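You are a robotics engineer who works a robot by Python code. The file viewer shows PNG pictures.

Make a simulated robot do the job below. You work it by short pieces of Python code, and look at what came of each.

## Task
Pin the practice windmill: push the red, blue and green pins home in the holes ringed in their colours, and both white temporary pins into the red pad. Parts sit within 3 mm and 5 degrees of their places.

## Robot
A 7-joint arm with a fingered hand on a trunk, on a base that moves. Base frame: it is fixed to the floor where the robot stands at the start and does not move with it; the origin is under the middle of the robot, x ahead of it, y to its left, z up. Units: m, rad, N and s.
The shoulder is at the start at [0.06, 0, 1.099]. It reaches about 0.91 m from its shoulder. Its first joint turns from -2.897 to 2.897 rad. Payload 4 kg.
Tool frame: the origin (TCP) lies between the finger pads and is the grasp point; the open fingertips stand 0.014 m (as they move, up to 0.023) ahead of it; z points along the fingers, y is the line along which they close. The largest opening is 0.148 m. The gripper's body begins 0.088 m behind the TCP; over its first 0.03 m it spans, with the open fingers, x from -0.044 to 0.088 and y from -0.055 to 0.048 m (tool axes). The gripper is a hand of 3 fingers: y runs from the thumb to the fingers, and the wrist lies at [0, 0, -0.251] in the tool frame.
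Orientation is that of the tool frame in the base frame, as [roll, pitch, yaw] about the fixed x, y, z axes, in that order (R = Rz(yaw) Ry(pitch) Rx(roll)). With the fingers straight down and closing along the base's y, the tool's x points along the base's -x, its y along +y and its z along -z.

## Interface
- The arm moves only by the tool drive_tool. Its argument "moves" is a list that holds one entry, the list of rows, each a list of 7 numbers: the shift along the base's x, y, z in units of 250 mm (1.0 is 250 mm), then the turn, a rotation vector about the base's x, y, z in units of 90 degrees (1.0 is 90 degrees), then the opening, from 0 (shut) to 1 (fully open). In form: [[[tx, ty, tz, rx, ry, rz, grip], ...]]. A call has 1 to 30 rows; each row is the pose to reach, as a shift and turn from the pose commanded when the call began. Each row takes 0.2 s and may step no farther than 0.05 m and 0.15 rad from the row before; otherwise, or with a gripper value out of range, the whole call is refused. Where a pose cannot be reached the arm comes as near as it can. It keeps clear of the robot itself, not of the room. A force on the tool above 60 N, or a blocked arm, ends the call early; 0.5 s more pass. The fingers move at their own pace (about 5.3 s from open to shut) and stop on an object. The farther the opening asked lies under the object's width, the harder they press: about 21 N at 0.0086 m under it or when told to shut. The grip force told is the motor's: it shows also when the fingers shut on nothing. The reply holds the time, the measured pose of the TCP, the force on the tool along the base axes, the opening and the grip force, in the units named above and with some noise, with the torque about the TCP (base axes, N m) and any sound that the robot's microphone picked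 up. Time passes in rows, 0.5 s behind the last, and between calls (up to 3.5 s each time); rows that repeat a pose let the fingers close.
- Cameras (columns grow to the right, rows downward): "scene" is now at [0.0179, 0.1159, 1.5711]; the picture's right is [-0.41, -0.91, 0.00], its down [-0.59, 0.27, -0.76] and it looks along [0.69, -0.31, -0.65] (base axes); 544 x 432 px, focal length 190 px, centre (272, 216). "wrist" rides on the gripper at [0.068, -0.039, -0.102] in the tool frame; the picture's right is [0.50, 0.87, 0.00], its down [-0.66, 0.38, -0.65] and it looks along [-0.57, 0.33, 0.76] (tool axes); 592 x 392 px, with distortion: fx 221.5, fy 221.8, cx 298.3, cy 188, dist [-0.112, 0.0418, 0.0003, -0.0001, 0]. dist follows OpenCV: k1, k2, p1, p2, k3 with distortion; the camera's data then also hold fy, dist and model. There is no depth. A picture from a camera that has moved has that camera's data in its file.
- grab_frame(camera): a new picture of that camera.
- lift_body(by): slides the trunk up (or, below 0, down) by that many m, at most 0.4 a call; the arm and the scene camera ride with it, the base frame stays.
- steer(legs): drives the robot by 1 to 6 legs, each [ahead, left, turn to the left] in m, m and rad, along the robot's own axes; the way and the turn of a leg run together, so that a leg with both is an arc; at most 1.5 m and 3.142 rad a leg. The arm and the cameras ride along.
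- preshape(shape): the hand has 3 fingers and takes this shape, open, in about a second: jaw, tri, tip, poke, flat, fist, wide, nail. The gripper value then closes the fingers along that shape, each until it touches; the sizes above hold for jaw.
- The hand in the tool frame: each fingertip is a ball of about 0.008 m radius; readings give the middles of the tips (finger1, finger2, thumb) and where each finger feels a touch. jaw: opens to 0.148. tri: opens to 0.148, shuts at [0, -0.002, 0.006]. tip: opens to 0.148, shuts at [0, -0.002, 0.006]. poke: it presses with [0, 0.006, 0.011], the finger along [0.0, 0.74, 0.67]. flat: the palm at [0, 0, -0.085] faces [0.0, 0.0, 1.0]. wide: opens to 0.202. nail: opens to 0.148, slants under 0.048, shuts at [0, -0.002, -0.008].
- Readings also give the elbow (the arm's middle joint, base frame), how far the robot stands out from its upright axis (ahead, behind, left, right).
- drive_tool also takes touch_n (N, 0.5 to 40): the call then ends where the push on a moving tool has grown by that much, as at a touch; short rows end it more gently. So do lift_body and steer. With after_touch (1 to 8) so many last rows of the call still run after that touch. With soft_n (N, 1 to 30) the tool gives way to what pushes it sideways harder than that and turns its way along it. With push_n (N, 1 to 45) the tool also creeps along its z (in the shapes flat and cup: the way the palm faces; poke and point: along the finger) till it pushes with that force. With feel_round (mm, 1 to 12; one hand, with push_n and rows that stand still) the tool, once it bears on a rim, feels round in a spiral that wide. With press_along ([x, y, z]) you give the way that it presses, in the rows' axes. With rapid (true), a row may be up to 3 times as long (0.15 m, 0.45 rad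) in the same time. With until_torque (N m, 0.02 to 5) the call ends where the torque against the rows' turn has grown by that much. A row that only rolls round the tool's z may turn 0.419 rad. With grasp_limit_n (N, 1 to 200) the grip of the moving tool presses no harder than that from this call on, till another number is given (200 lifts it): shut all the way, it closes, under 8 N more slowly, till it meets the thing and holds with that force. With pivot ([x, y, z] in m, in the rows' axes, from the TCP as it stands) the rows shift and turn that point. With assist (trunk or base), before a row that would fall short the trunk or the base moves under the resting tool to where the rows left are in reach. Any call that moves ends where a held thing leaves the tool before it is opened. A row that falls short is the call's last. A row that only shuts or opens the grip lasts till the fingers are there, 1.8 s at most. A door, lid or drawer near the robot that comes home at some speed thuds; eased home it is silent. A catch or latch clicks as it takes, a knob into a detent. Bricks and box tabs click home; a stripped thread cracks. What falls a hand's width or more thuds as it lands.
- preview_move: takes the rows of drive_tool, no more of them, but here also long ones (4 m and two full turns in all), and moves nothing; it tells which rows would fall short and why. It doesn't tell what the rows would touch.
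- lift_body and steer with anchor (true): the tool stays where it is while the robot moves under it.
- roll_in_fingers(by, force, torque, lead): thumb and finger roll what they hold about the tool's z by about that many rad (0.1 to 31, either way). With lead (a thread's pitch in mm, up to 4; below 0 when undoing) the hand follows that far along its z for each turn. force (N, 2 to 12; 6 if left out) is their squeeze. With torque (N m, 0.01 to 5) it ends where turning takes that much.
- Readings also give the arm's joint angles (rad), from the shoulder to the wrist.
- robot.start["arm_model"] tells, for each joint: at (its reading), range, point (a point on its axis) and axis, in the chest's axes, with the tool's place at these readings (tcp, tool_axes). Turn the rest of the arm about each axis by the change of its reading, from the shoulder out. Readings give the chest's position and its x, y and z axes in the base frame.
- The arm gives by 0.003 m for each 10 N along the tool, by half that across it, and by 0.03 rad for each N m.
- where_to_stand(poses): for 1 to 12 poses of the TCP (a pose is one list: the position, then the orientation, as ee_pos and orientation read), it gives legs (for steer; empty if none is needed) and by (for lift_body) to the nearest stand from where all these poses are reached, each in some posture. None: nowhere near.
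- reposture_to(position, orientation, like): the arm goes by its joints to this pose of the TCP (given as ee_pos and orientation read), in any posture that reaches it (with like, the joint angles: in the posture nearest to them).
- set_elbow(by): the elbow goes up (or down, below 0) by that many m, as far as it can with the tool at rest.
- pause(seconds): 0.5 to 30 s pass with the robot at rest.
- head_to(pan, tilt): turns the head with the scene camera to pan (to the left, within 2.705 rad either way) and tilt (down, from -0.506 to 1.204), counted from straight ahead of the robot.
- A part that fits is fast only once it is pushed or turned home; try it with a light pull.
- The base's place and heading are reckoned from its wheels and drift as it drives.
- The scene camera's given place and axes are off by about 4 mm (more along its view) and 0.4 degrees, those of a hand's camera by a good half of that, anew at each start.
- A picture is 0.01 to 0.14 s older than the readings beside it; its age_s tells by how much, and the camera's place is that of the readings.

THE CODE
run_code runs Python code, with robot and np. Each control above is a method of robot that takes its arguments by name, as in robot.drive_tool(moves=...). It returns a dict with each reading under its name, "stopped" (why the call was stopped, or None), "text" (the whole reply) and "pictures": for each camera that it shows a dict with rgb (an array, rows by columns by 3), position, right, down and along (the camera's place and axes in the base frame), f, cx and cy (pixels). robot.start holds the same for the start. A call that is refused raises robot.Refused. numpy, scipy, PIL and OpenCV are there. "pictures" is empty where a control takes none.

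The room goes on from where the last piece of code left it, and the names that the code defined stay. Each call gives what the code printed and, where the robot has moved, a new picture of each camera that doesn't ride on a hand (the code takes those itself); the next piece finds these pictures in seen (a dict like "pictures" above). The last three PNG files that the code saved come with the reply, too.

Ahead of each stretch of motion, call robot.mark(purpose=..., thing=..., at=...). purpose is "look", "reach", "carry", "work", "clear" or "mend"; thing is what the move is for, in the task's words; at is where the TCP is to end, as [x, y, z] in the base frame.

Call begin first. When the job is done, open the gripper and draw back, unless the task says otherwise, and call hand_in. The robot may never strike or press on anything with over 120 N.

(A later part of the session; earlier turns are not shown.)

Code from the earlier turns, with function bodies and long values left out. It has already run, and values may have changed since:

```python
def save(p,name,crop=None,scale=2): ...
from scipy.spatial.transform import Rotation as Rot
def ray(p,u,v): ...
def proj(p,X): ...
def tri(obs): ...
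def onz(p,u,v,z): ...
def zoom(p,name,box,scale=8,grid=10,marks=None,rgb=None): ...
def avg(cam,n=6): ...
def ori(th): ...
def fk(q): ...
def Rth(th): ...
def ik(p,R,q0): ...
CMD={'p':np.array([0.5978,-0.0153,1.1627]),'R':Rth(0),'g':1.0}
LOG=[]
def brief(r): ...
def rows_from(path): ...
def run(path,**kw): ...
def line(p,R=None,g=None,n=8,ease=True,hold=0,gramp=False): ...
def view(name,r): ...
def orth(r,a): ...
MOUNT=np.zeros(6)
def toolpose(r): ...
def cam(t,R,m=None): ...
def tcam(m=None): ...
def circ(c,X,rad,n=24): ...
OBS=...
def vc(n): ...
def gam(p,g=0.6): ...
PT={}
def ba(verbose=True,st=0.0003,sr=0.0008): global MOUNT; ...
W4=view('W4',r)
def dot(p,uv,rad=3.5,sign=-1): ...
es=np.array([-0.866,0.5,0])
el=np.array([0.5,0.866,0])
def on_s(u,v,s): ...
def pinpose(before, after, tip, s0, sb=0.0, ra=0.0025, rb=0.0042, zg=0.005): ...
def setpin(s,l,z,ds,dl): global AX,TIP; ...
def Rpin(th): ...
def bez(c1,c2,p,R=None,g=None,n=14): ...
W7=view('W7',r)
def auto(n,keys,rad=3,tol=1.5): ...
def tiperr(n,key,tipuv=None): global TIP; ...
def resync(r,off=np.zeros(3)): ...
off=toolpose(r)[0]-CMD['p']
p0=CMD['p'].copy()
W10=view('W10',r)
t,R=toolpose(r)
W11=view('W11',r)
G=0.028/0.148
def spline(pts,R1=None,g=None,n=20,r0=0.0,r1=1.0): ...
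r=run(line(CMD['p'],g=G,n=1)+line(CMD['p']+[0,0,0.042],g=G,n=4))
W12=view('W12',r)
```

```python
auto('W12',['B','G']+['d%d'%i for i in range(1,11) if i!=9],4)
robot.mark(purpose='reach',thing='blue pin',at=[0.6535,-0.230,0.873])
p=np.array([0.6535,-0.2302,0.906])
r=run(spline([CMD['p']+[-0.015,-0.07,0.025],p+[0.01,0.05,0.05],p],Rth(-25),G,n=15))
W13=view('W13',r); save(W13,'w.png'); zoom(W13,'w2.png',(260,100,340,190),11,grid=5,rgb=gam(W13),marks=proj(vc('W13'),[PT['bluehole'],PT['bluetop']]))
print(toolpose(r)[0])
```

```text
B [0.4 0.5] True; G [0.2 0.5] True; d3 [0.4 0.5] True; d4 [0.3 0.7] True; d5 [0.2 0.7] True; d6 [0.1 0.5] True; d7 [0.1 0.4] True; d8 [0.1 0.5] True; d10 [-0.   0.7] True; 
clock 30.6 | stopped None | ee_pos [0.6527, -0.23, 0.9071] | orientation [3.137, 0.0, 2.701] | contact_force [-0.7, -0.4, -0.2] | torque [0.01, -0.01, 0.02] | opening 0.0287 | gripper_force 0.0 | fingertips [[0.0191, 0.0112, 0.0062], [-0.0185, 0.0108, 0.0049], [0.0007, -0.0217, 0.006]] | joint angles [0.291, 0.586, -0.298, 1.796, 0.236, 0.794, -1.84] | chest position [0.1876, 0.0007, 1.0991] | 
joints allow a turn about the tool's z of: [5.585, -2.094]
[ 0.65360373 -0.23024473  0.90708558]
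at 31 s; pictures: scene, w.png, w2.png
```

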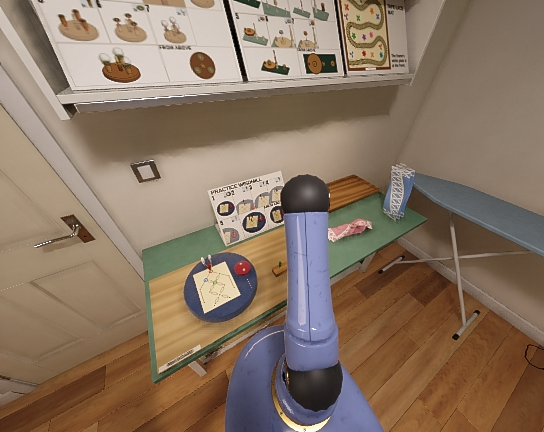

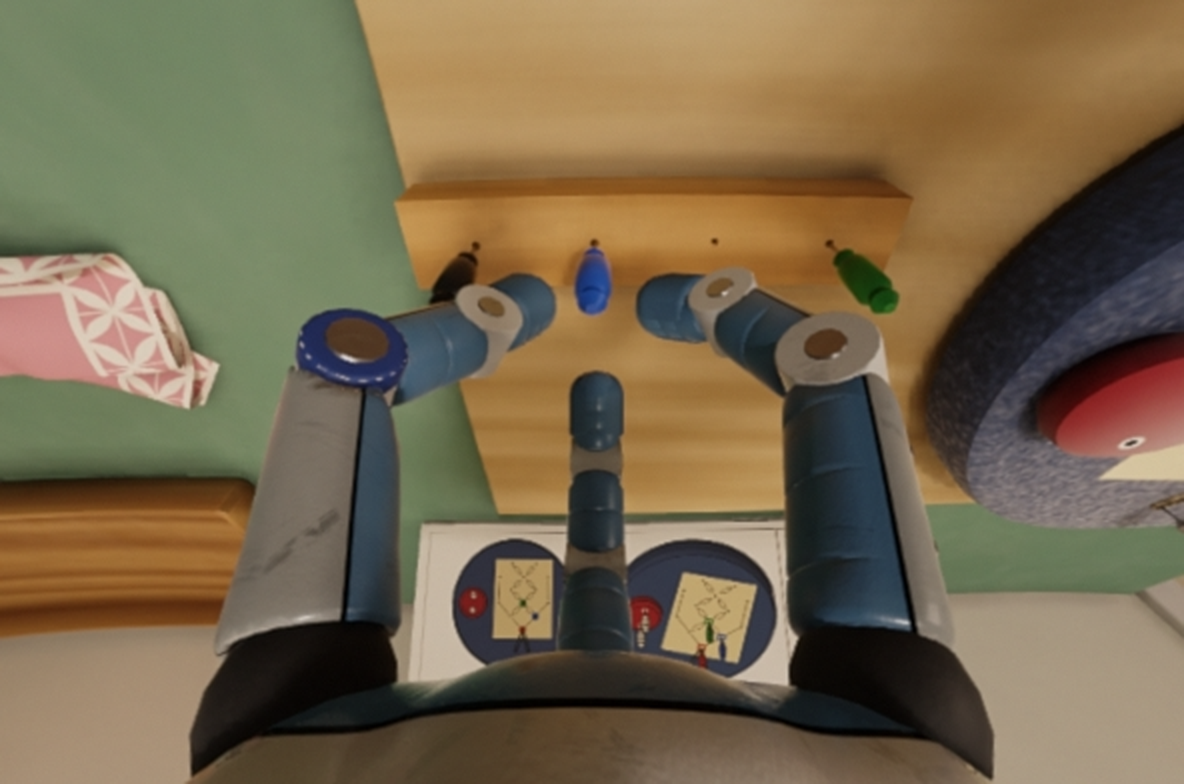

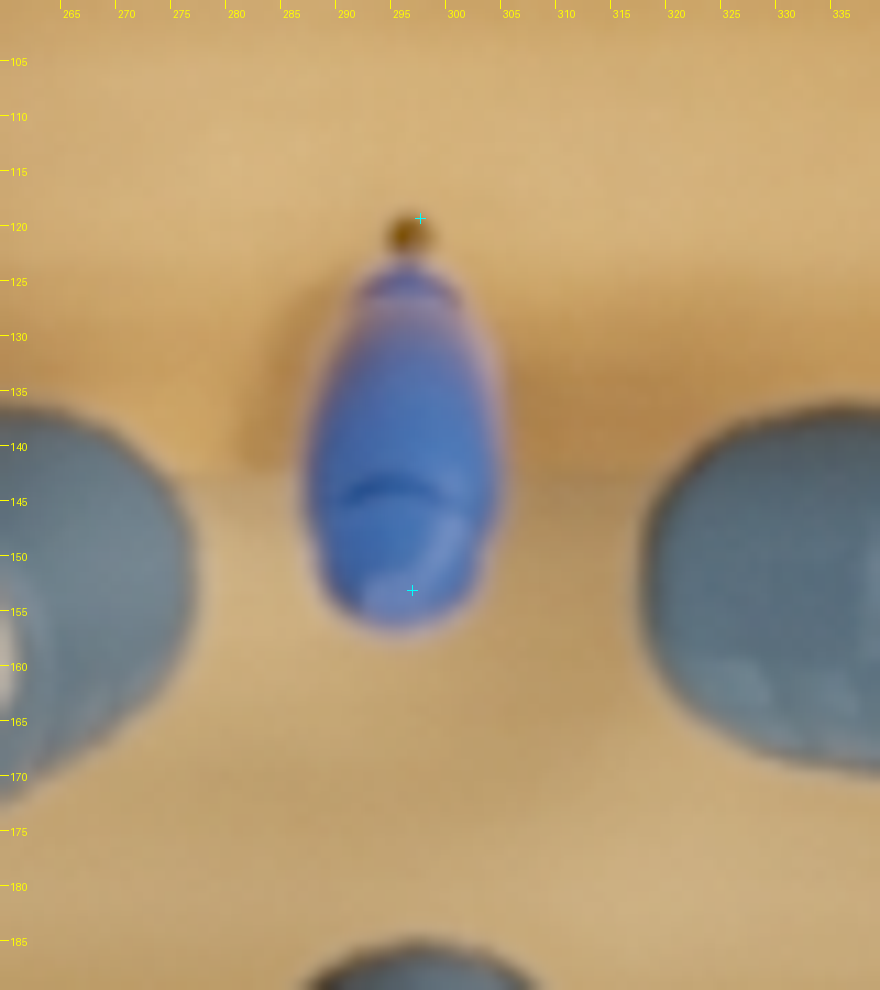

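```python
OBS['W13']={'bluehole':(296.7,121.1),'bluetop':(295.7,154.2),'redhole':dot(W13,(357,120.4)),'greenhole':dot(W13,(414.3,121.3),2.5),'pad1':dot(W13,(565,221.3),2.5)}
print(OBS['W13']); ba()
t,R=toolpose(r); H=onz(vc('W13'),*OBS['W13']['bluehole'],PT['bluehole'][2]); print(H,(t-CMD['p'])*1e3)
```

```text
{'bluehole': (296.7, 121.1), 'bluetop': (295.7, 154.2), 'redhole': (356.89, 120.31), 'greenhole': (414.35, 121.38), 'pad1': (565.07, 221.07)}
W1 rms 1.39 dp [ 0.6  -0.07  0.13  0.03 -1.03 -0.93] {'pad1': [-8.6, 2.5]}
W2 rms 1.53 dp [ 0.32 -0.04 -0.18 -0.24 -0.11 -0.08] {'pad1': [-9.1, -1.0]}
W3 rms 1.95 dp [-0.09  0.21 -0.04 -0.12  0.32 -0.34] {'greenhole': [1.4, -0.2], 'pad1': [-10.9, 0.0]}
W4 rms 0.04 dp [-0.14  0.04  0.02  0.03  0.04  0.03] {}
W6 rms 0.14 dp [-0.12 -0.35 -0.42 -0.84  0.13 -0.2 ] {}
W7 rms 0.05 dp [-0.09  0.24  0.18  0.18  0.13  0.1 ] {}
W8 rms 0.05 dp [-0.08  0.1  -0.05  0.01  0.03 -0.34] {}
W12 rms 0.04 dp [ 0.04 -0.22  0.01 -0.1   0.    0.19] {}
W13 rms 3.87 dp [-0.25  0.06  0.32  0.35 -0.48 23.52] {'redhole': [-0.2, 0.9], 'greenhole': [-0.9, 1.9], 'pad1': [2.4, -11.8]}
mount [-0.74  0.52  1.05 -0.74 -3.53 -5.16] sd [0.44 0.29 1.28 1.3  1.33 0.93] tcp uv [297.60479222 168.7866676 ]
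B [0.702  0.1806 0.8602] [0.32 0.52 1.39]
G [0.6752 0.148  0.8601] [0.3  0.46 1.39]
R [0.7347 0.1539 0.8601] [0.32 0.49 1.39]
bluehole [ 0.654  -0.2307  0.8325] [0.46 0.39 1.7 ]
bluetop [ 0.6529 -0.2313  0.8865] [0.58 0.42 1.77]
greenhole [ 0.6435 -0.1304  0.8326] [0.34 0.63 1.52]
greentop [ 0.6429 -0.1323  0.8856] [0.59 0.92 1.69]
pad1 [0.682  0.0126 0.8842] [2.78 4.62 2.58]
pad2 [0.7044 0.0273 0.882 ] [0.4  0.67 1.4 ]
redhole [ 0.6488 -0.1802  0.832 ] [0.33 0.47 1.55]
redtop [ 0.6479 -0.1818  0.8857] [0.53 0.68 1.79]
[ 0.65457438 -0.23089142  0.83253353] [ 0.10372623 -0.04472538  1.08557931]
at 31 s; pictures: none, as the robot has not moved
```

```python
OBS['W13']['pad2']=OBS['W13'].pop('pad1'); ba()
t,R=toolpose(r); H=onz(vc('W13'),*OBS['W13']['bluehole'],PT['bluehole'][2]); print(H)
p=H-Rth(-25)@np.array([0.0002,0.0008,0])-(t-CMD['p']); p[2]=0.873; print(p)
assert np.linalg.norm((p-CMD['p'])[:2])<0.004
r=run(line(p,n=5))
W14=view('W14',r); zoom(W14,'w.png',(265,120,335,205),11,grid=5,rgb=gam(W14),marks=proj(tcam(),[[0,0,z] for z in(-0.0128,0.0057,0.04)]))
print(toolpose(r)[0])
```

```text
W1 rms 0.09 dp [ 0.4   0.11  0.28  0.37 -0.97 -0.5 ] {}
W2 rms 0.11 dp [ 0.15 -0.02 -0.01 -0.09 -0.17  0.55] {}
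W3 rms 0.18 dp [-0.21  0.23  0.08 -0.03  0.21  0.1 ] {'greenhole': [0.9, -0.1]}
W4 rms 0.09 dp [ 0.09  0.08  0.07  0.05 -0.02 -0.09] {}
W6 rms 0.14 dp [-0.18 -0.36 -0.33 -0.67  0.13  0.21] {}
W7 rms 0.05 dp [-0.11  0.16  0.15  0.14  0.13  0.18] {}
W8 rms 0.05 dp [-0.07 -0.   -0.1  -0.03  0.   -0.26] {}
W12 rms 0.04 dp [ 0.03 -0.31 -0.02 -0.14 -0.    0.27] {}
W13 rms 0.15 dp [-0.04  0.04 -0.13  0.03  0.05 -0.31] {}
mount [-0.61  0.81  0.89  1.17 -3.92 -4.33] sd [0.39 0.26 1.27 1.18 1.16 0.91] tcp uv [297.50324402 168.7112034 ]
B [0.702  0.1805 0.86  ] [0.32 0.47 1.38]
G [0.6752 0.1479 0.86  ] [0.3  0.41 1.37]
R [0.7348 0.1538 0.86  ] [0.32 0.45 1.38]
bluehole [ 0.6537 -0.2309  0.8334] [0.44 0.35 1.66]
bluetop [ 0.6527 -0.2314  0.8869] [0.57 0.39 1.74]
greenhole [ 0.6437 -0.1313  0.8338] [0.32 0.44 1.4 ]
greentop [ 0.6427 -0.1325  0.8861] [0.59 0.9  1.68]
pad1 [0.6708 0.024  0.8819] [0.36 0.61 1.37]
pad2 [0.7042 0.0271 0.8822] [0.38 0.61 1.35]
redhole [ 0.6487 -0.1808  0.8333] [0.32 0.38 1.45]
redtop [ 0.6476 -0.182   0.8863] [0.52 0.65 1.78]
[ 0.6541738  -0.23098902  0.83339784]
[ 0.65391324 -0.23175387  0.873     ]
clock 31.9 | stopped None | ee_pos [0.6539, -0.2322, 0.8743] | orientation [3.138, -0.003, 2.701] | contact_force [0.0, -0.5, 0.7] | torque [0.03, 0.0, -0.01] | opening 0.0287 | gripper_force 0.0 | fingertips [[0.0191, 0.0112, 0.0062], [-0.0185, 0.0108, 0.0049], [0.0007, -0.0217, 0.006]] | joint angles [0.291, 0.656, -0.305, 1.803, 0.284, 0.728, -1.881] | chest position [0.1899, 0.0001, 1.0986] | 
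joints allow a turn about the tool's z of: [5.585, -2.094]
[ 0.65307734 -0.23261817  0.87410954]
at 32 s; pictures: scene, w.png
```

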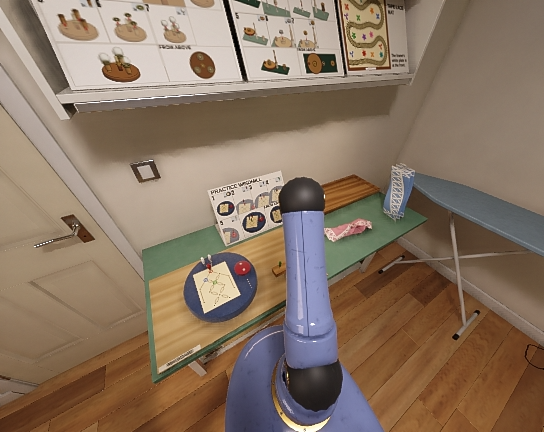

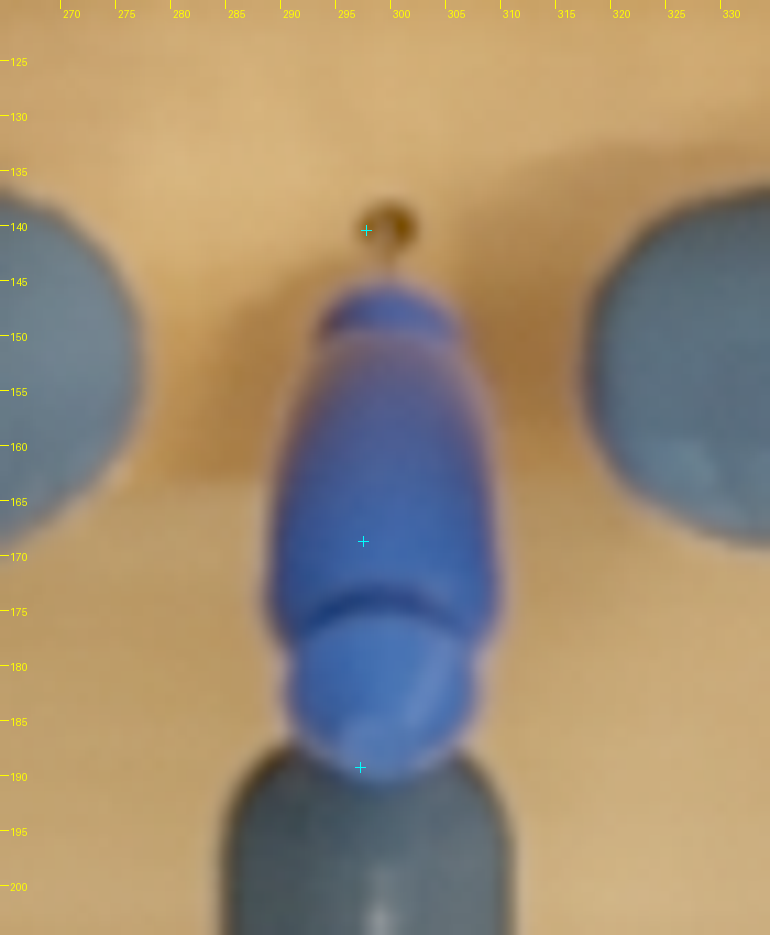

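```python
r=run(line(CMD['p'],g=0.0,n=1,hold=1))
assert 0.006<r['opening']<0.013 and len(r.get('touch',[]))==3
W15=view('W15',r)
robot.mark(purpose='carry',thing='blue pin',at=[0.702,0.180,0.90])
r=run(line(CMD['p']+[0,0,0.062],n=7))
W16=view('W16',r)
def strip(Ws,name='w.png',v0=120,v1=205):
    a=np.hstack([gam(W)[v0:v1,280:320] for W in Ws])
    zoom({'rgb':np.pad(a,((v0,0),(0,0),(0,0)))},name,(0,v0,40*len(Ws),v1),11 if len(Ws)<4 else 9,grid=5)
strip([W14,W15,W16])
g=np.asarray(W16['rgb'],float).mean(2); print(g[126:151,293:305].round(0))
```

```text
clock 33.5 | stopped None | ee_pos [0.6537, -0.2321, 0.8741] | orientation [3.138, -0.003, 2.701] | contact_force [-1.1, -0.7, -0.6] | torque [-0.01, 0.01, 0.01] | opening 0.0073 | gripper_force 14.9 | fingertips [[0.0113, 0.0067, 0.0044], [-0.0109, 0.0066, 0.0049], [-0.0003, -0.0087, 0.0053]] | joint angles [0.291, 0.656, -0.305, 1.803, 0.284, 0.726, -1.881] | chest position [0.1899, 0.0001, 1.0986] | 
mean force: [-0.4, -0.13, 0.26]
touch: [[0.0061, 0.0048, 0.0055], [-0.0059, 0.0042, 0.005], [0.0006, -0.0035, 0.0055]]
joints allow a turn about the tool's z of: [5.585, -2.094]
clock 35.2 | stopped None | ee_pos [0.6526, -0.2323, 0.9362] | orientation [3.138, -0.001, 2.701] | contact_force [0.4, 0.3, -0.2] | torque [0.02, -0.02, -0.01] | opening 0.007 | gripper_force 14.8 | fingertips [[0.0106, 0.0066, 0.0061], [-0.0109, 0.0066, 0.0049], [0.0, -0.0082, 0.0056]] | joint angles [0.267, 0.541, -0.333, 1.768, 0.227, 0.869, -1.836] | chest position [0.1899, 0.0002, 1.0986] | 
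touch: [[0.0065, 0.0048, 0.0063], [-0.0061, 0.0053, 0.0048], [0.0002, -0.0043, 0.0061]]
joints allow a turn about the tool's z of: [5.585, -2.094]
[[139. 139. 138. 137. 138. 137. 137. 136. 135. 136. 136. 135.]
 [124. 122. 122. 122. 121. 120. 118. 119. 119. 118. 114. 116.]
 [117. 117. 115. 115. 115. 115. 113. 112. 112. 114. 112. 112.]
 [120. 121. 120. 118. 118. 117. 113. 113. 116. 117. 117. 118.]
 [123. 123. 122. 122. 120. 121. 117. 114. 120. 120. 120. 121.]
 [124. 124. 123. 123. 122. 125. 119. 118. 122. 123. 123. 122.]
 [123. 125. 123. 123. 123. 123. 120. 118. 122. 124. 125. 125.]
 [125. 125. 125. 125. 125. 125. 120. 117. 123. 127. 127. 126.]
 [125. 125. 126. 124. 124. 123. 114. 116. 124. 127. 129. 128.]
 [125. 125. 125. 124. 125. 122. 107. 114. 124. 128. 128. 129.]
 [124. 123. 124. 123. 124. 121. 105. 112. 123. 126. 128. 128.]
 [122. 121. 121. 122. 123. 118. 103. 112. 120. 124. 126. 127.]
 [119. 120. 119. 118. 118. 117. 102. 111. 116. 122. 126. 124.]
 [117. 117. 115. 117. 116. 114. 102. 110. 114. 119. 122. 123.]
 [116. 116. 116. 115. 116. 114. 101. 109. 115. 120. 122. 123.]
 [116. 117. 116. 116. 116. 113. 101. 111. 117. 119. 122. 123.]
 [116. 116. 116. 117. 117. 113. 102. 110. 116. 120. 123. 122.]
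 [114. 114. 115. 115. 115. 113. 102. 109. 115. 119. 121. 121.]
 [114. 115. 114. 114. 115. 112. 100. 108. 112. 117. 119. 120.]
 [113. 115. 114. 115. 116. 113. 102. 110. 110. 116. 118. 119.]
 [115. 116. 116. 117. 116. 116. 109. 115. 108. 117. 121. 120.]
 [115. 116. 115. 117. 117. 117. 114. 115. 106. 119. 122. 121.]
 [116. 118. 118. 119. 118. 111. 101.  92.  84. 107. 115. 121.]
 [119. 120. 119. 108.  91.  69.  53.  47.  44.  58.  68.  88.]
 [119. 123. 105.  71.  47.  32.  24.  26.  28.  29.  31.  46.]]
at 35 s; pictures: scene, w.png
```

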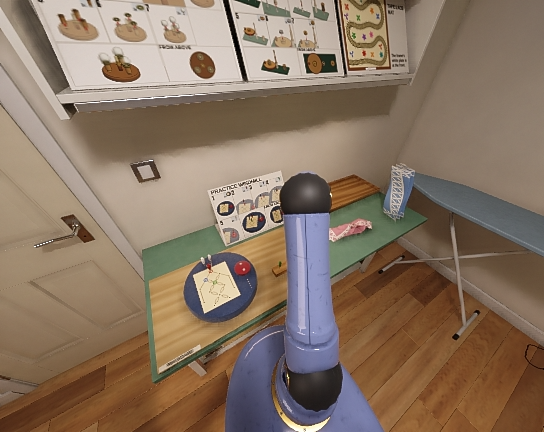

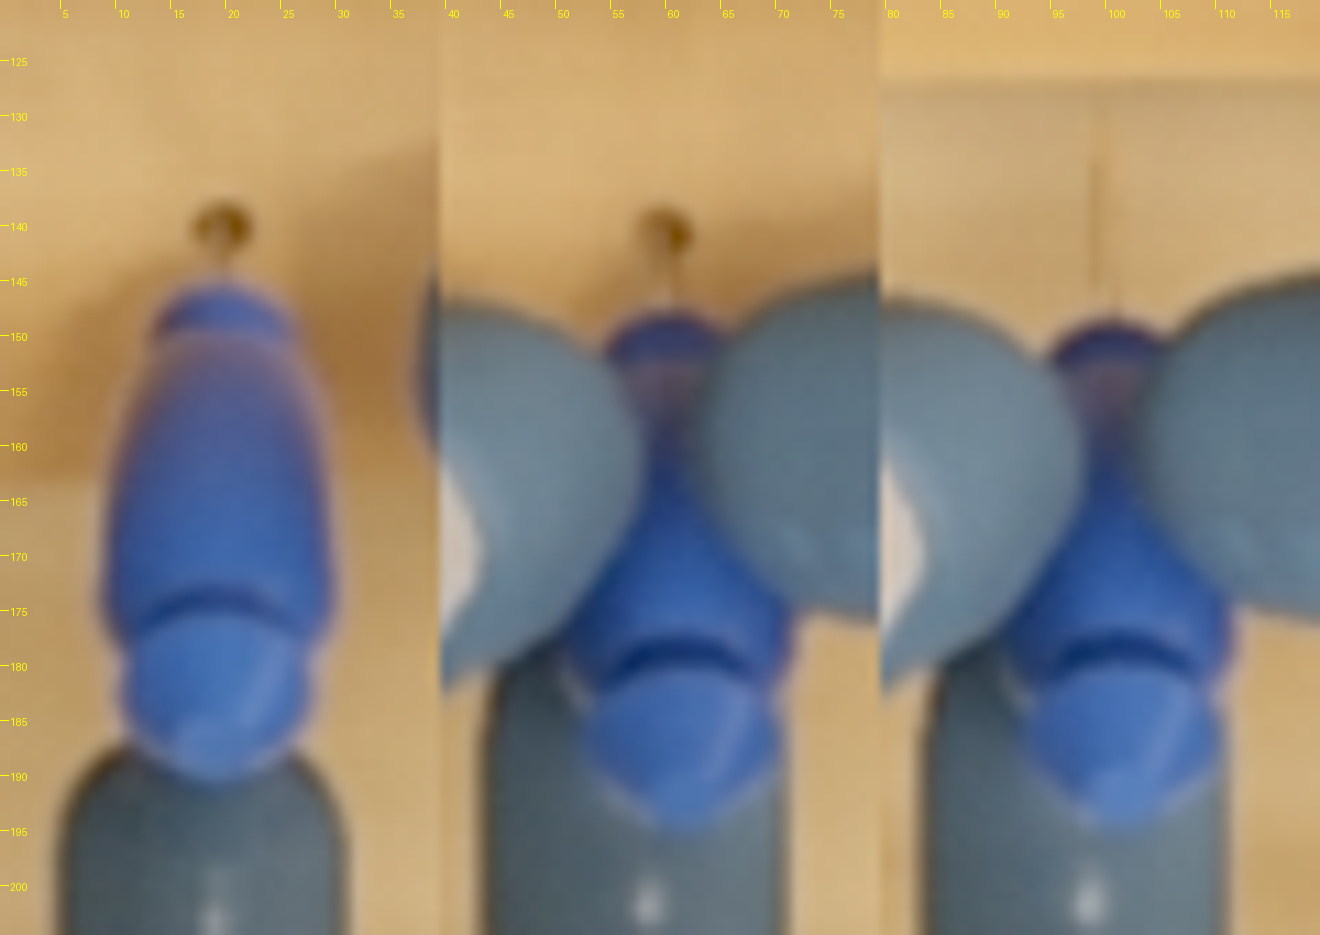

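```python
t,R=toolpose(W14['r']); hb=R.T@(onz(vc('W14'),299.8,140.2,PT['bluehole'][2])-t); print('before s,l,z',hb@es,hb@el,hb[2])
T,a=pinpose((190.7,145.4),(194.9,148.5),(299.7,130.3),0.0009,sb=hb@es)
K=on_s(301.4,186.5,0.001); dl=np.degrees(np.arctan((T-K)@el/(T-K)[2])); print(dl)
setpin(T@es*1e3,T@el*1e3,T[2]*1e3,np.degrees(a),dl)
R=Rpin(-25); p=PT['B']+[0,0,0.02]-R@TIP; print(p,R@AX)
path=spline([CMD['p']+[0.008,0.05,0.045],p+[-0.02,-0.07,0.05],p],R,n=17)
print(np.array([x[0] for x in path]).round(3))
r=run(path)
W17=view('W17',r); save(W17,'w.png'); zoom(W17,'w2.png',(270,100,330,160),16,grid=5,marks=[proj(tcam(),TIP)])
auto('W17',['B','G']+['d%d'%i for i in range(1,11) if i!=9],4)
```

```text
before s,l,z 0.0001899305447617077 0.001447375336214982 0.04071834384141884
s0 0.0009 zA,zB -10.9 26.1 tilt deg 0.17 slide -2.65 len 71.7 needle 34.8 s at 40 1.0 tip s,l,z [ 1.05  1.42 58.19]
-0.6741680437381093
[0.70130523 0.17832433 0.93820671] [ 0.  0. -1.]
[[ 0.654 -0.229  0.937]
 [ 0.656 -0.22   0.944]
 [ 0.658 -0.205  0.953]
 [ 0.66  -0.183  0.962]
 [ 0.663 -0.155  0.97 ]
 [ 0.665 -0.122  0.977]
 [ 0.668 -0.085  0.981]
 [ 0.671 -0.046  0.984]
 [ 0.674 -0.007  0.984]
 [ 0.677  0.032  0.983]
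 [ 0.681  0.069  0.978]
 [ 0.686  0.102  0.972]
 [ 0.69   0.129  0.963]
 [ 0.695  0.151  0.954]
 [ 0.698  0.166  0.946]
 [ 0.7    0.175  0.94 ]
 [ 0.701  0.178  0.938]]
clock 39.1 | stopped None | ee_pos [0.7007, 0.178, 0.9384] | orientation [3.134, -0.008, 2.701] | contact_force [0.8, 0.6, -0.2] | torque [0.04, 0.0, 0.04] | opening 0.007 | gripper_force 14.7 | fingertips [[0.0093, 0.0071, 0.0057], [-0.0109, 0.0066, 0.0049], [0.0, -0.0082, 0.0056]] | joint angles [-0.492, 0.569, -0.164, 1.684, 0.126, 0.901, -0.855] | chest position [0.1894, 0.0005, 1.0989] | 
touch: [[0.0041, 0.0051, 0.0047], [-0.0062, 0.0051, 0.005], [0.0008, -0.0034, 0.0064]]
joints allow a turn about the tool's z of: [4.538, -2.967]
B [-0.2 -0.6] True; G [-0.2 -0.5] True; d2 [ 0.4 -0.5] True; d3 [-0.1 -0.7] True; d4 [ 0.1 -0.5] True; d6 [-0.3 -0.3] True; d7 [-0.5 -0.5] True;
at 39 s; pictures: scene, w.png, w2.png
```

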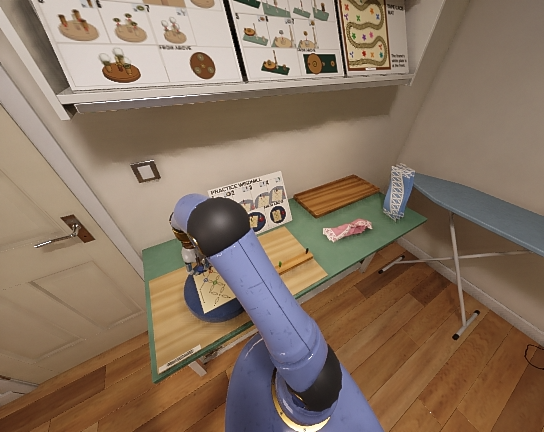

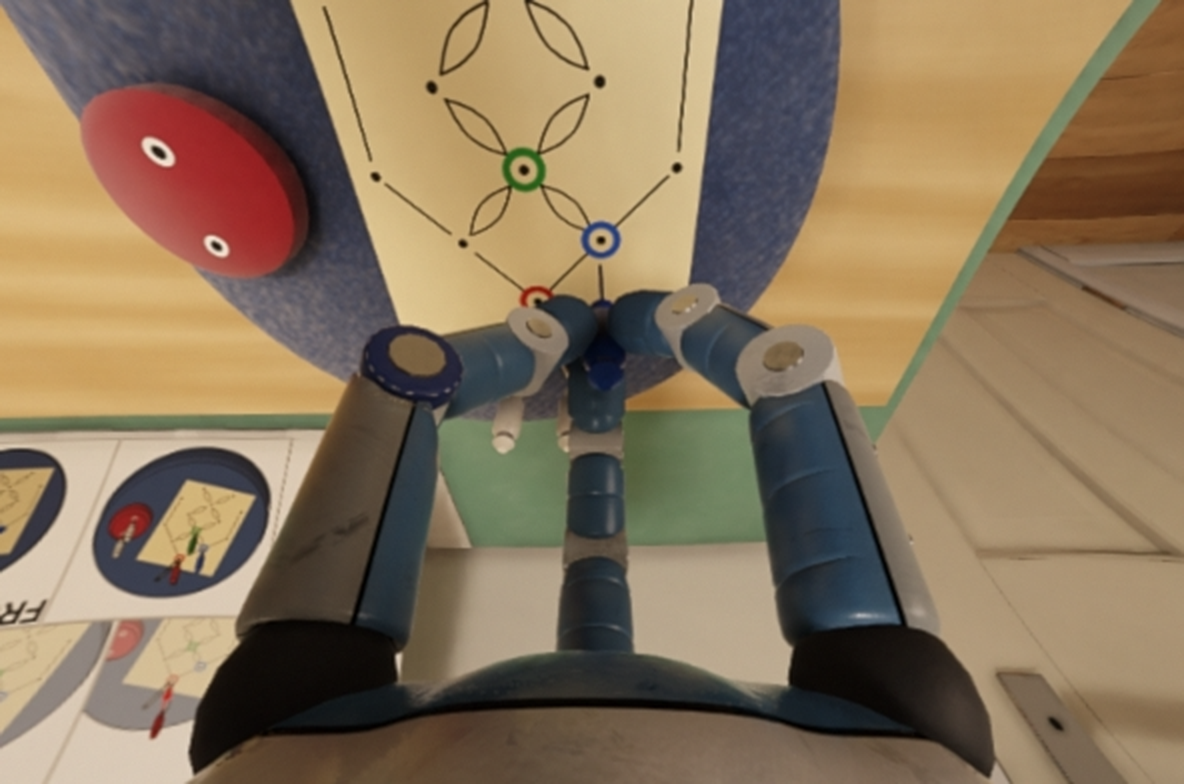

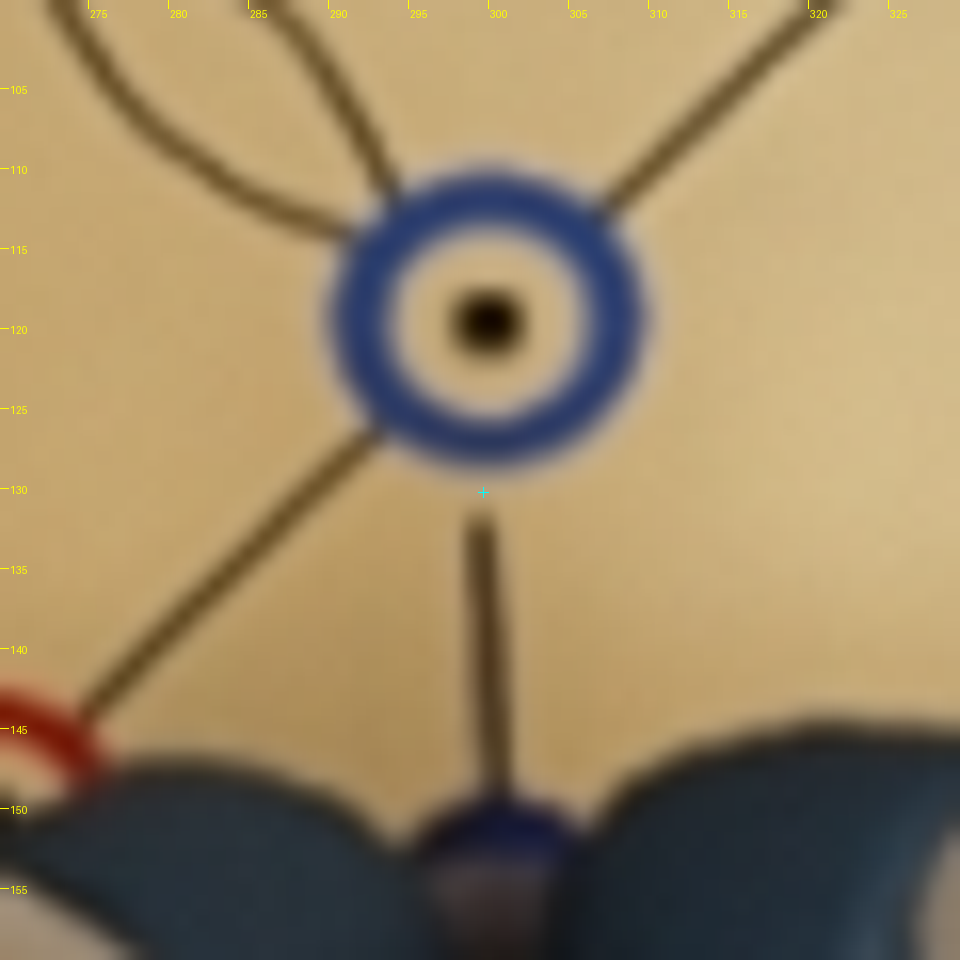

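```python
auto('W17',['pad1','pad2'],3.5); ba(False); print(MOUNT*1e3,{k:PT[k].round(4) for k in('B','G','pad1','pad2')})
t,R=toolpose(W4['r']); h=R.T@(onz(vc('W4'),298.2,140.3,PT['redhole'][2])-t); print(h@es)
pinpose((190.4,145.8),(195.3,148.9),(297.3,130.4),0.0009,sb=h@es)
pinpose((190.7,145.4),(195.0,149.4),(299.5,131.7),0.0009,sb=hb@es)
strip([W16,W17,W7])
```

```text
pad1 [ 0.6 -0.1] True; pad2 [ 1.2 -0.5] True; 
[-0.55150595  0.92388002  0.84670748  1.87926152 -3.94841178 -4.46799571] {'B': array([0.7019, 0.1804, 0.8599]), 'G': array([0.6751, 0.1478, 0.8598]), 'pad1': array([0.6709, 0.024 , 0.8818]), 'pad2': array([0.7043, 0.0275, 0.8818])}
-0.00016147113876194703
s0 0.0009 zA,zB -11.0 25.0 tilt deg -0.89 slide -2.5 len 69.7 needle 33.7 s at 40 0.35 tip s,l,z [ 0.1  -0.41 56.14]
s0 0.0009 zA,zB -10.9 26.1 tilt deg 1.51 slide -3.17 len 72.4 needle 35.4 s at 40 1.82 tip s,l,z [ 2.31  1.31 58.37]
at 39 s; pictures: w.png
```

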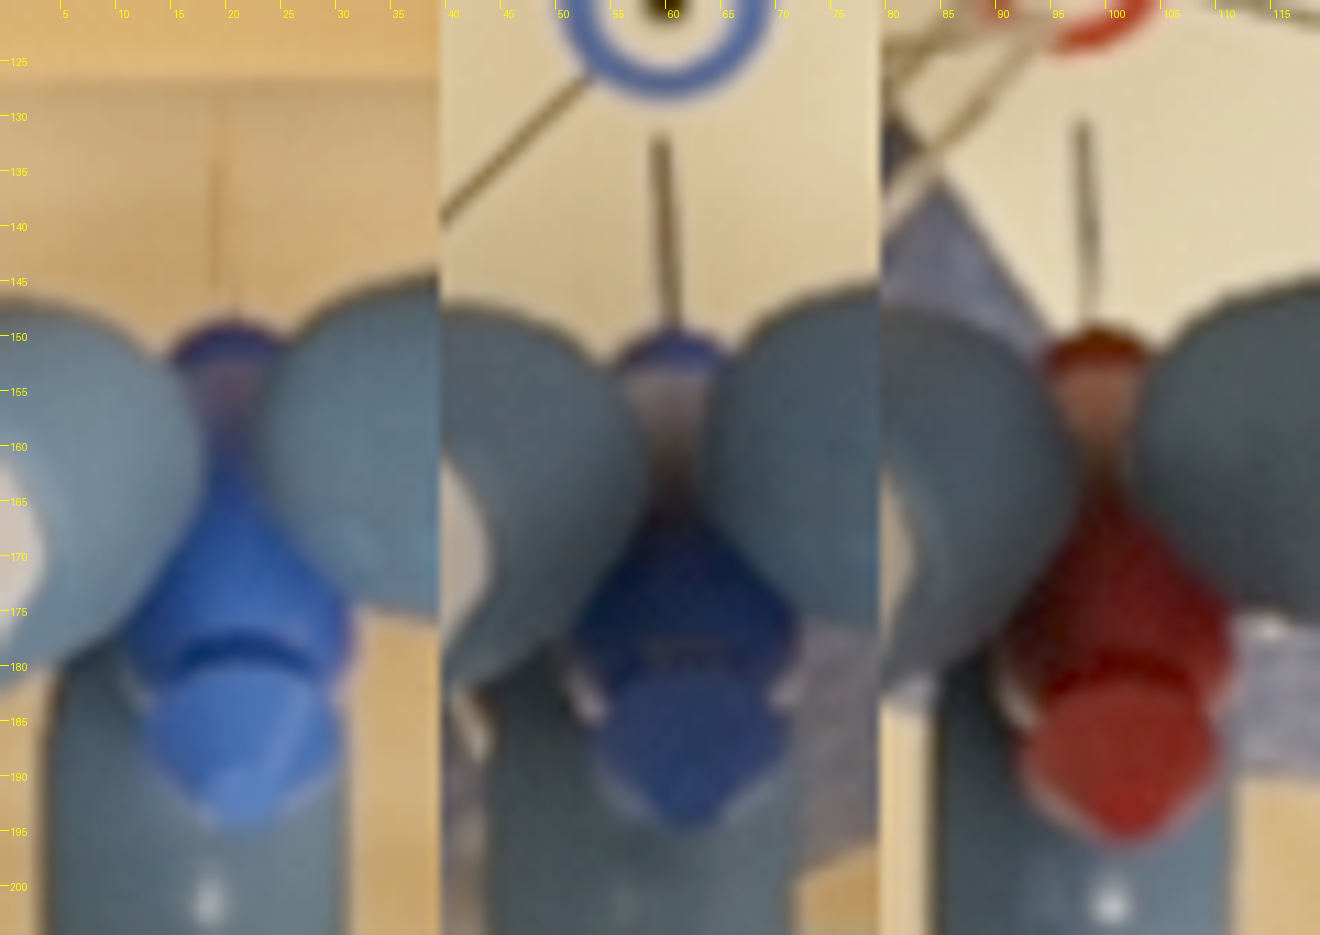

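```python
setpin(1.7,1.3,57.2,0.7,-1.0)
e=tiperr('W17','B',(299.5,131.7))
r=run(line(CMD['p']+e+[0,0,0.003],n=4))
W18=view('W18',r); zoom(W18,'w2.png',(270,105,330,165),16,grid=5,marks=[proj(tcam(),TIP)])
auto('W18',['G']+['d%d'%i for i in range(1,9)],4)
```

```text
TIP [-0.84  1.99 57.19] hole-tip mm [ -0.71   0.61 -21.37] axis [ 0.008 -0.007 -1.   ] fk-cmd [-0.34 -0.59  0.2 ]
clock 40.4 | stopped None | ee_pos [0.7003, 0.1785, 0.9197] | orientation [3.134, -0.006, 2.701] | contact_force [-0.1, -0.4, -0.1] | torque [0.0, 0.02, -0.03] | opening 0.007 | gripper_force 15.1 | fingertips [[0.0093, 0.0071, 0.0057], [-0.0106, 0.0066, 0.0051], [0.0, -0.0082, 0.0056]] | joint angles [-0.487, 0.6, -0.157, 1.7, 0.133, 0.852, -0.86] | chest position [0.1894, 0.0005, 1.0989] | 
touch: [[0.0054, 0.005, 0.0048], [-0.0055, 0.0052, 0.0054], [0.0001, -0.0036, 0.0062]]
joints allow a turn about the tool's z of: [4.538, -2.967]
G [0.3 0.3] True; d2 [0.7 0.1] True; d3 [ 0.3 -0. ] True; d4 [0.8 0.5] True; d6 [0.4 0.7] True; d7 [0.  0.4] True;
at 40 s; pictures: scene, w2.png
```

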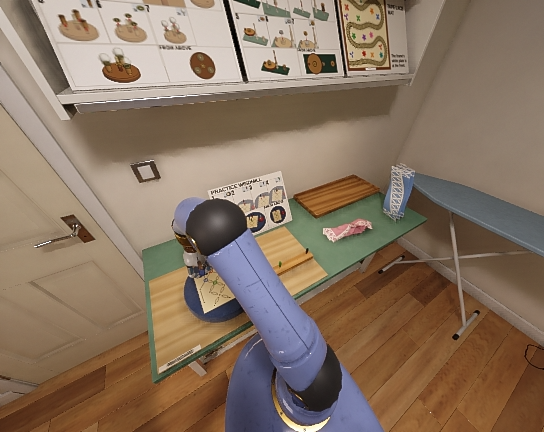

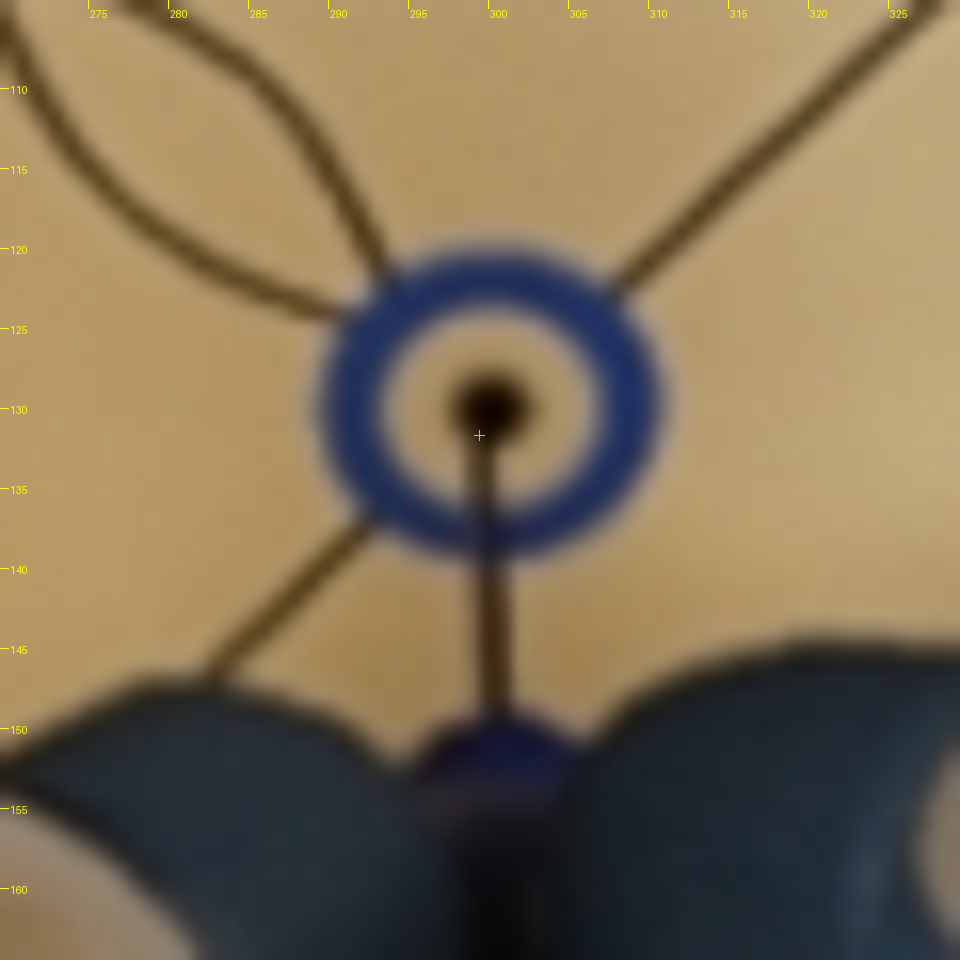

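```python
def insert(e,key,thing,touch=10):
    r=LOG[-1][1]; off=toolpose(r)[0]-CMD['p']; p0=CMD['p']+e
    robot.mark(purpose='work',thing=thing,at=[float(x) for x in p0+[0,0,-0.018]])
    h=-e[2]*1e3
    r=run([(p0+[0,0,-d/1000],CMD['R'],0.0) for d in np.r_[np.linspace(-h,0,4)[1:],1.3,2.8,4.5,6.5]],touch_n=4); resync(r,off)
    if not r['stopped']:
        r=run([(p0+[0,0,-d/1000],CMD['R'],0.0) for d in np.r_[8.5,10.5,12.5,14.5,np.arange(16,27,1.2)]],touch_n=touch); resync(r,off)
    t,R=toolpose(r); print('tip-hole',(t+R@TIP-PT[key])*1e3); return r
OBS['W18']['B']=(300.2,130.0)
e=tiperr('W18','B',(299.4,131.6))
r=insert(e,'B','blue pin')
W19=view('W19',r); zoom(W19,'w2.png',(265,115,335,205),11,grid=5,rgb=gam(W19))
```

```text
TIP [-0.82  1.88 57.23] hole-tip mm [-0.51  0.61 -1.86] axis [ 0.009 -0.006 -1.   ] fk-cmd [ 0.43 -0.86 -0.91]
clock 42.2 | stopped None | ee_pos [0.7002, 0.1798, 0.9118] | orientation [3.134, -0.006, 2.701] | contact_force [0.4, -0.2, -0.3] | torque [0.03, -0.02, 0.01] | opening 0.007 | gripper_force 15.1 | fingertips [[0.0093, 0.0071, 0.0057], [-0.0106, 0.0066, 0.0051], [0.0, -0.0082, 0.0056]] | joint angles [-0.487, 0.609, -0.154, 1.709, 0.133, 0.833, -0.859] | chest position [0.1894, 0.0005, 1.0989] | 
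touch: [[0.006, 0.0048, 0.0044], [-0.006, 0.0049, 0.0057], [-0.0002, -0.0032, 0.0058]]
joints allow a turn about the tool's z of: [4.538, -2.967]
clock 45.5 | stopped stopped in row 14: the force on the tool changed by as much as was asked; the commanded pose now lies on the row's line, as far along as the tool got | ee_pos [0.6998, 0.1796, 0.8979] | orientation [3.132, -0.006, 2.701] | contact_force [0.6, -0.7, 3.0] | torque [0.03, -0.01, 0.01] | opening 0.0077 | gripper_force 21.0 | fingertips [[0.0104, 0.0079, 0.0053], [-0.0106, 0.0066, 0.0051], [0.0, -0.0078, 0.0054]] | joint angles [-0.497, 0.637, -0.168, 1.712, 0.154, 0.805, -0.876] | chest position [0.1891, 0.0019, 1.0982] | 
touch: [[0.0052, 0.005, 0.005], [-0.0064, 0.0053, 0.0054], [-0.0003, -0.0031, 0.0055]]
joints allow a turn about the tool's z of: [4.538, -2.967]
heard: snap
stopped in row 14: the force on the tool changed by as much as was asked; the commanded pose now lies on the row's line, as far along as the tool got
resync [0.70031383 0.17967771 0.89835584]
tip-hole [  0.18380674   0.33906176 -18.71788351]
at 46 s; pictures: scene, w2.png
```

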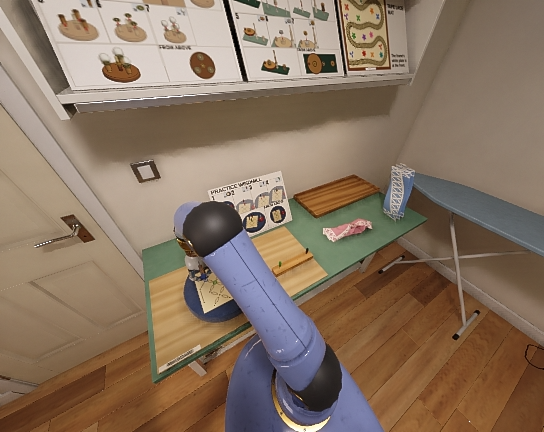

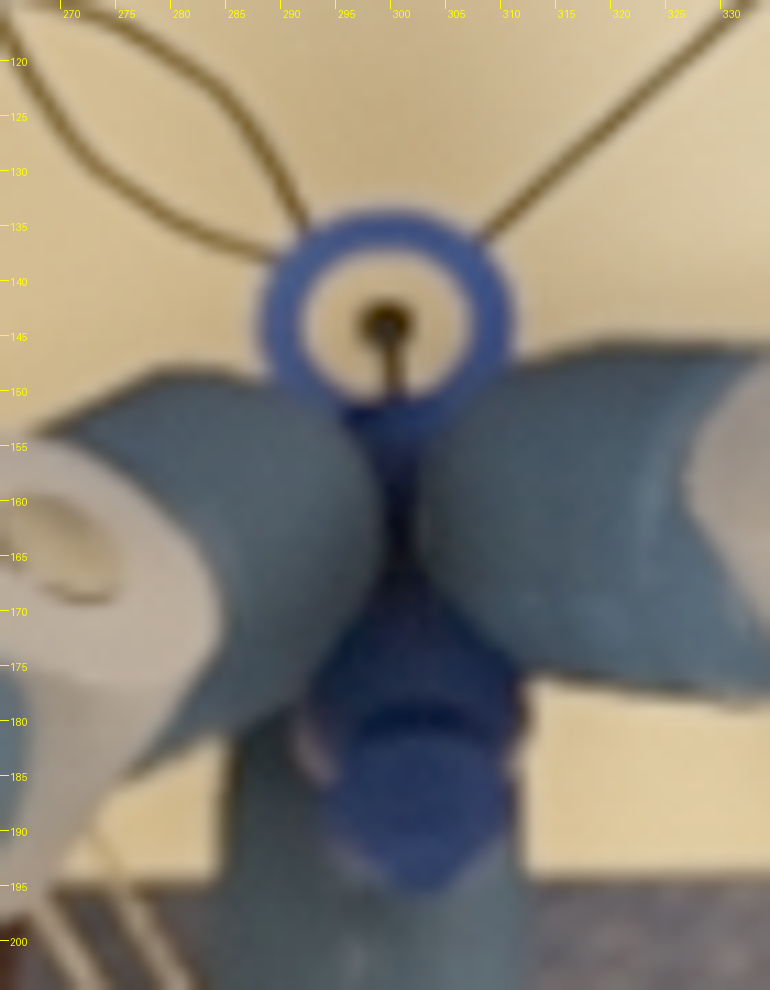

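```python
def pulltest(d=0.0021):
    z0=toolpose(LOG[-1][1])[0][2]
    r=run(line(CMD['p']+[0,0,d],n=2,ease=False,hold=3))
    dz=(toolpose(r)[0][2]-z0)*1e3; print('rose mm',dz,'mean force',r['mean force']); return r,dz
def release(thing):
    robot.mark(purpose='clear',thing=thing,at=[float(x) for x in CMD['p']+[0,0,0.042]])
    return run(line(CMD['p'],g=G,n=1)+line(CMD['p']+[0,0,0.042],g=G,n=4))
r,dz=pulltest()
if r['mean force'][2]<-1.0:
    r=release('blue pin')
    W20=view('W20',r); zoom(W20,'w2.png',(215,90,365,240),7,rgb=gam(W20))
```

```text
clock 46.6 | stopped None | ee_pos [0.6999, 0.1785, 0.8983] | orientation [3.134, -0.006, 2.701] | contact_force [-0.8, -0.6, -0.8] | torque [0.03, 0.0, -0.01] | opening 0.0077 | gripper_force 14.5 | fingertips [[0.0104, 0.0079, 0.0053], [-0.0108, 0.0075, 0.0048], [0.0, -0.0078, 0.0054]] | joint angles [-0.497, 0.635, -0.169, 1.712, 0.154, 0.806, -0.874] | chest position [0.1893, 0.002, 1.0982] | 
mean force: [-0.15, -0.38, -0.32]
touch: [[0.0056, 0.0057, 0.0054], [-0.006, 0.0057, 0.0051], [0.0, -0.0036, 0.0051]]
joints allow a turn about the tool's z of: [4.538, -2.967]
rose mm 0.9981158853981098 mean force [-0.15, -0.38, -0.32]
at 47 s; pictures: scene
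```

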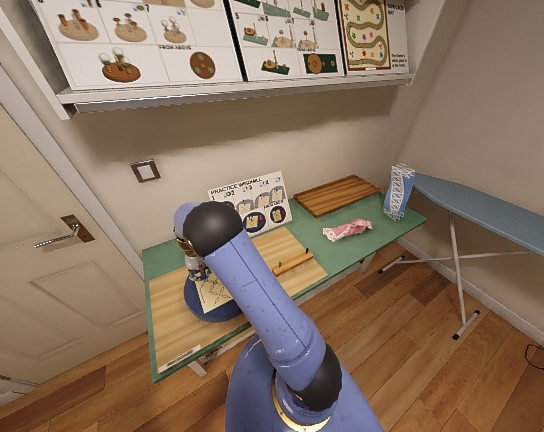

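```python
Wa=view('Wa',r)
r,dz=pulltest(0.0011); Wb=view('Wb',r); strip([W19,Wa,Wb])
```

```text
clock 47.7 | stopped None | ee_pos [0.6999, 0.1785, 0.8983] | orientation [3.134, -0.006, 2.701] | contact_force [1.2, -1.3, -1.5] | torque [0.0, 0.0, 0.03] | opening 0.0077 | gripper_force 14.8 | fingertips [[0.0104, 0.0079, 0.0053], [-0.0108, 0.0075, 0.0048], [0.0, -0.0078, 0.0054]] | joint angles [-0.497, 0.635, -0.169, 1.712, 0.154, 0.806, -0.874] | chest position [0.1893, 0.002, 1.0983] | 
mean force: [-0.24, -0.57, -0.59]
touch: [[0.0051, 0.0058, 0.005], [-0.006, 0.0049, 0.0054], [-0.001, -0.0027, 0.0045]]
joints allow a turn about the tool's z of: [4.538, -2.967]
rose mm 0.0 mean force [-0.24, -0.57, -0.59]
at 48 s; pictures: scene, w.png
```

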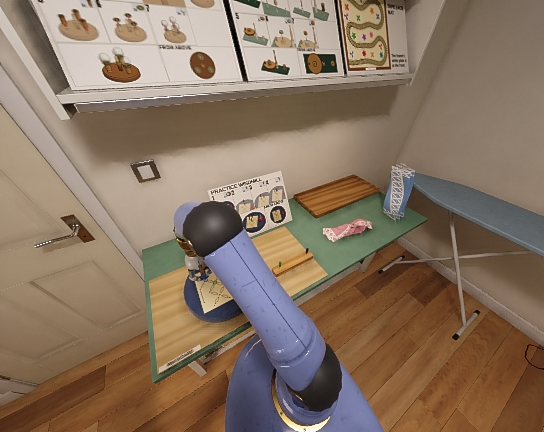

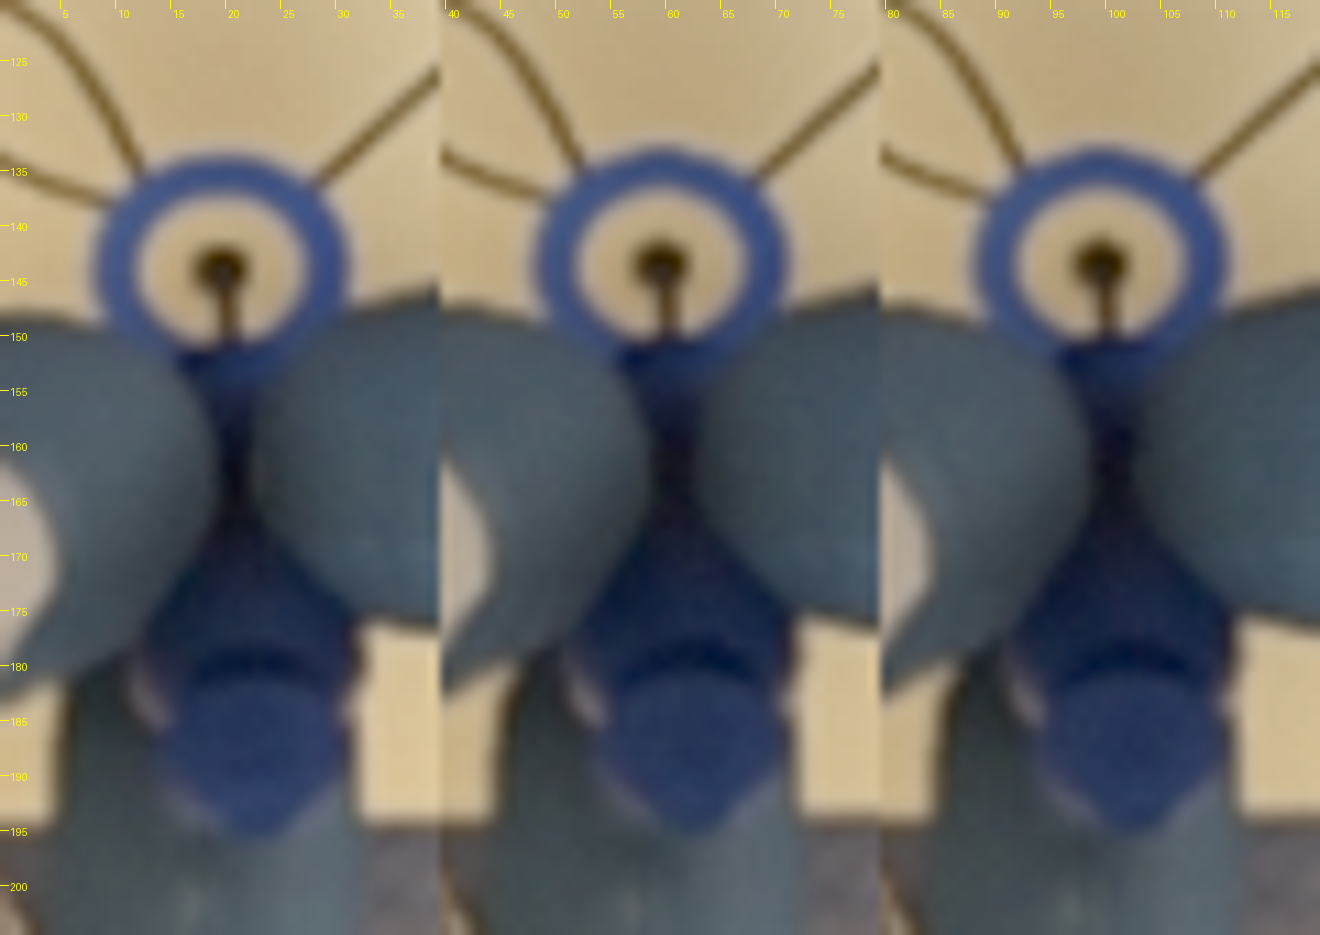

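```python
r,dz=pulltest(0.0012); Wc=view('Wc',r); strip([W19,Wb,Wc])
if r['mean force'][2]<-1.0:
    r=release('blue pin')
    W20=view('W20',r); zoom(W20,'w2.png',(215,90,365,240),7,rgb=gam(W20))
```

```text
clock 49.2 | stopped None | ee_pos [0.701, 0.1801, 0.8999] | orientation [3.134, -0.006, 2.701] | contact_force [-0.7, -0.7, -2.2] | torque [-0.01, 0.01, -0.03] | opening 0.007 | gripper_force 15.0 | fingertips [[0.0104, 0.0079, 0.0053], [-0.0108, 0.0075, 0.0048], [0.0002, -0.0092, 0.0057]] | joint angles [-0.499, 0.634, -0.169, 1.71, 0.152, 0.81, -0.874] | chest position [0.1894, 0.002, 1.0983] | 
mean force: [-0.26, -0.55, -1.85]
touch: [[0.0052, 0.0062, 0.0047], [-0.0055, 0.0049, 0.0049], [0.0006, -0.0027, 0.0063]]
joints allow a turn about the tool's z of: [4.538, -2.967]
rose mm 0.9920402650250848 mean force [-0.26, -0.55, -1.85]
clock 51.4 | stopped None | ee_pos [0.6985, 0.1795, 0.9427] | orientation [3.132, -0.006, 2.701] | contact_force [-0.3, -0.7, -0.1] | torque [0.05, 0.03, 0.0] | opening 0.0275 | gripper_force 0.0 | fingertips [[0.0189, 0.0115, 0.0061], [-0.0192, 0.0112, 0.0064], [0.0, -0.0213, 0.0061]] | joint angles [-0.506, 0.557, -0.176, 1.688, 0.131, 0.906, -0.855] | chest position [0.1892, 0.0019, 1.0982] | 
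joints allow a turn about the tool's z of: [4.538, -2.967]
at 51 s; pictures: scene, w.png, w2.png
```

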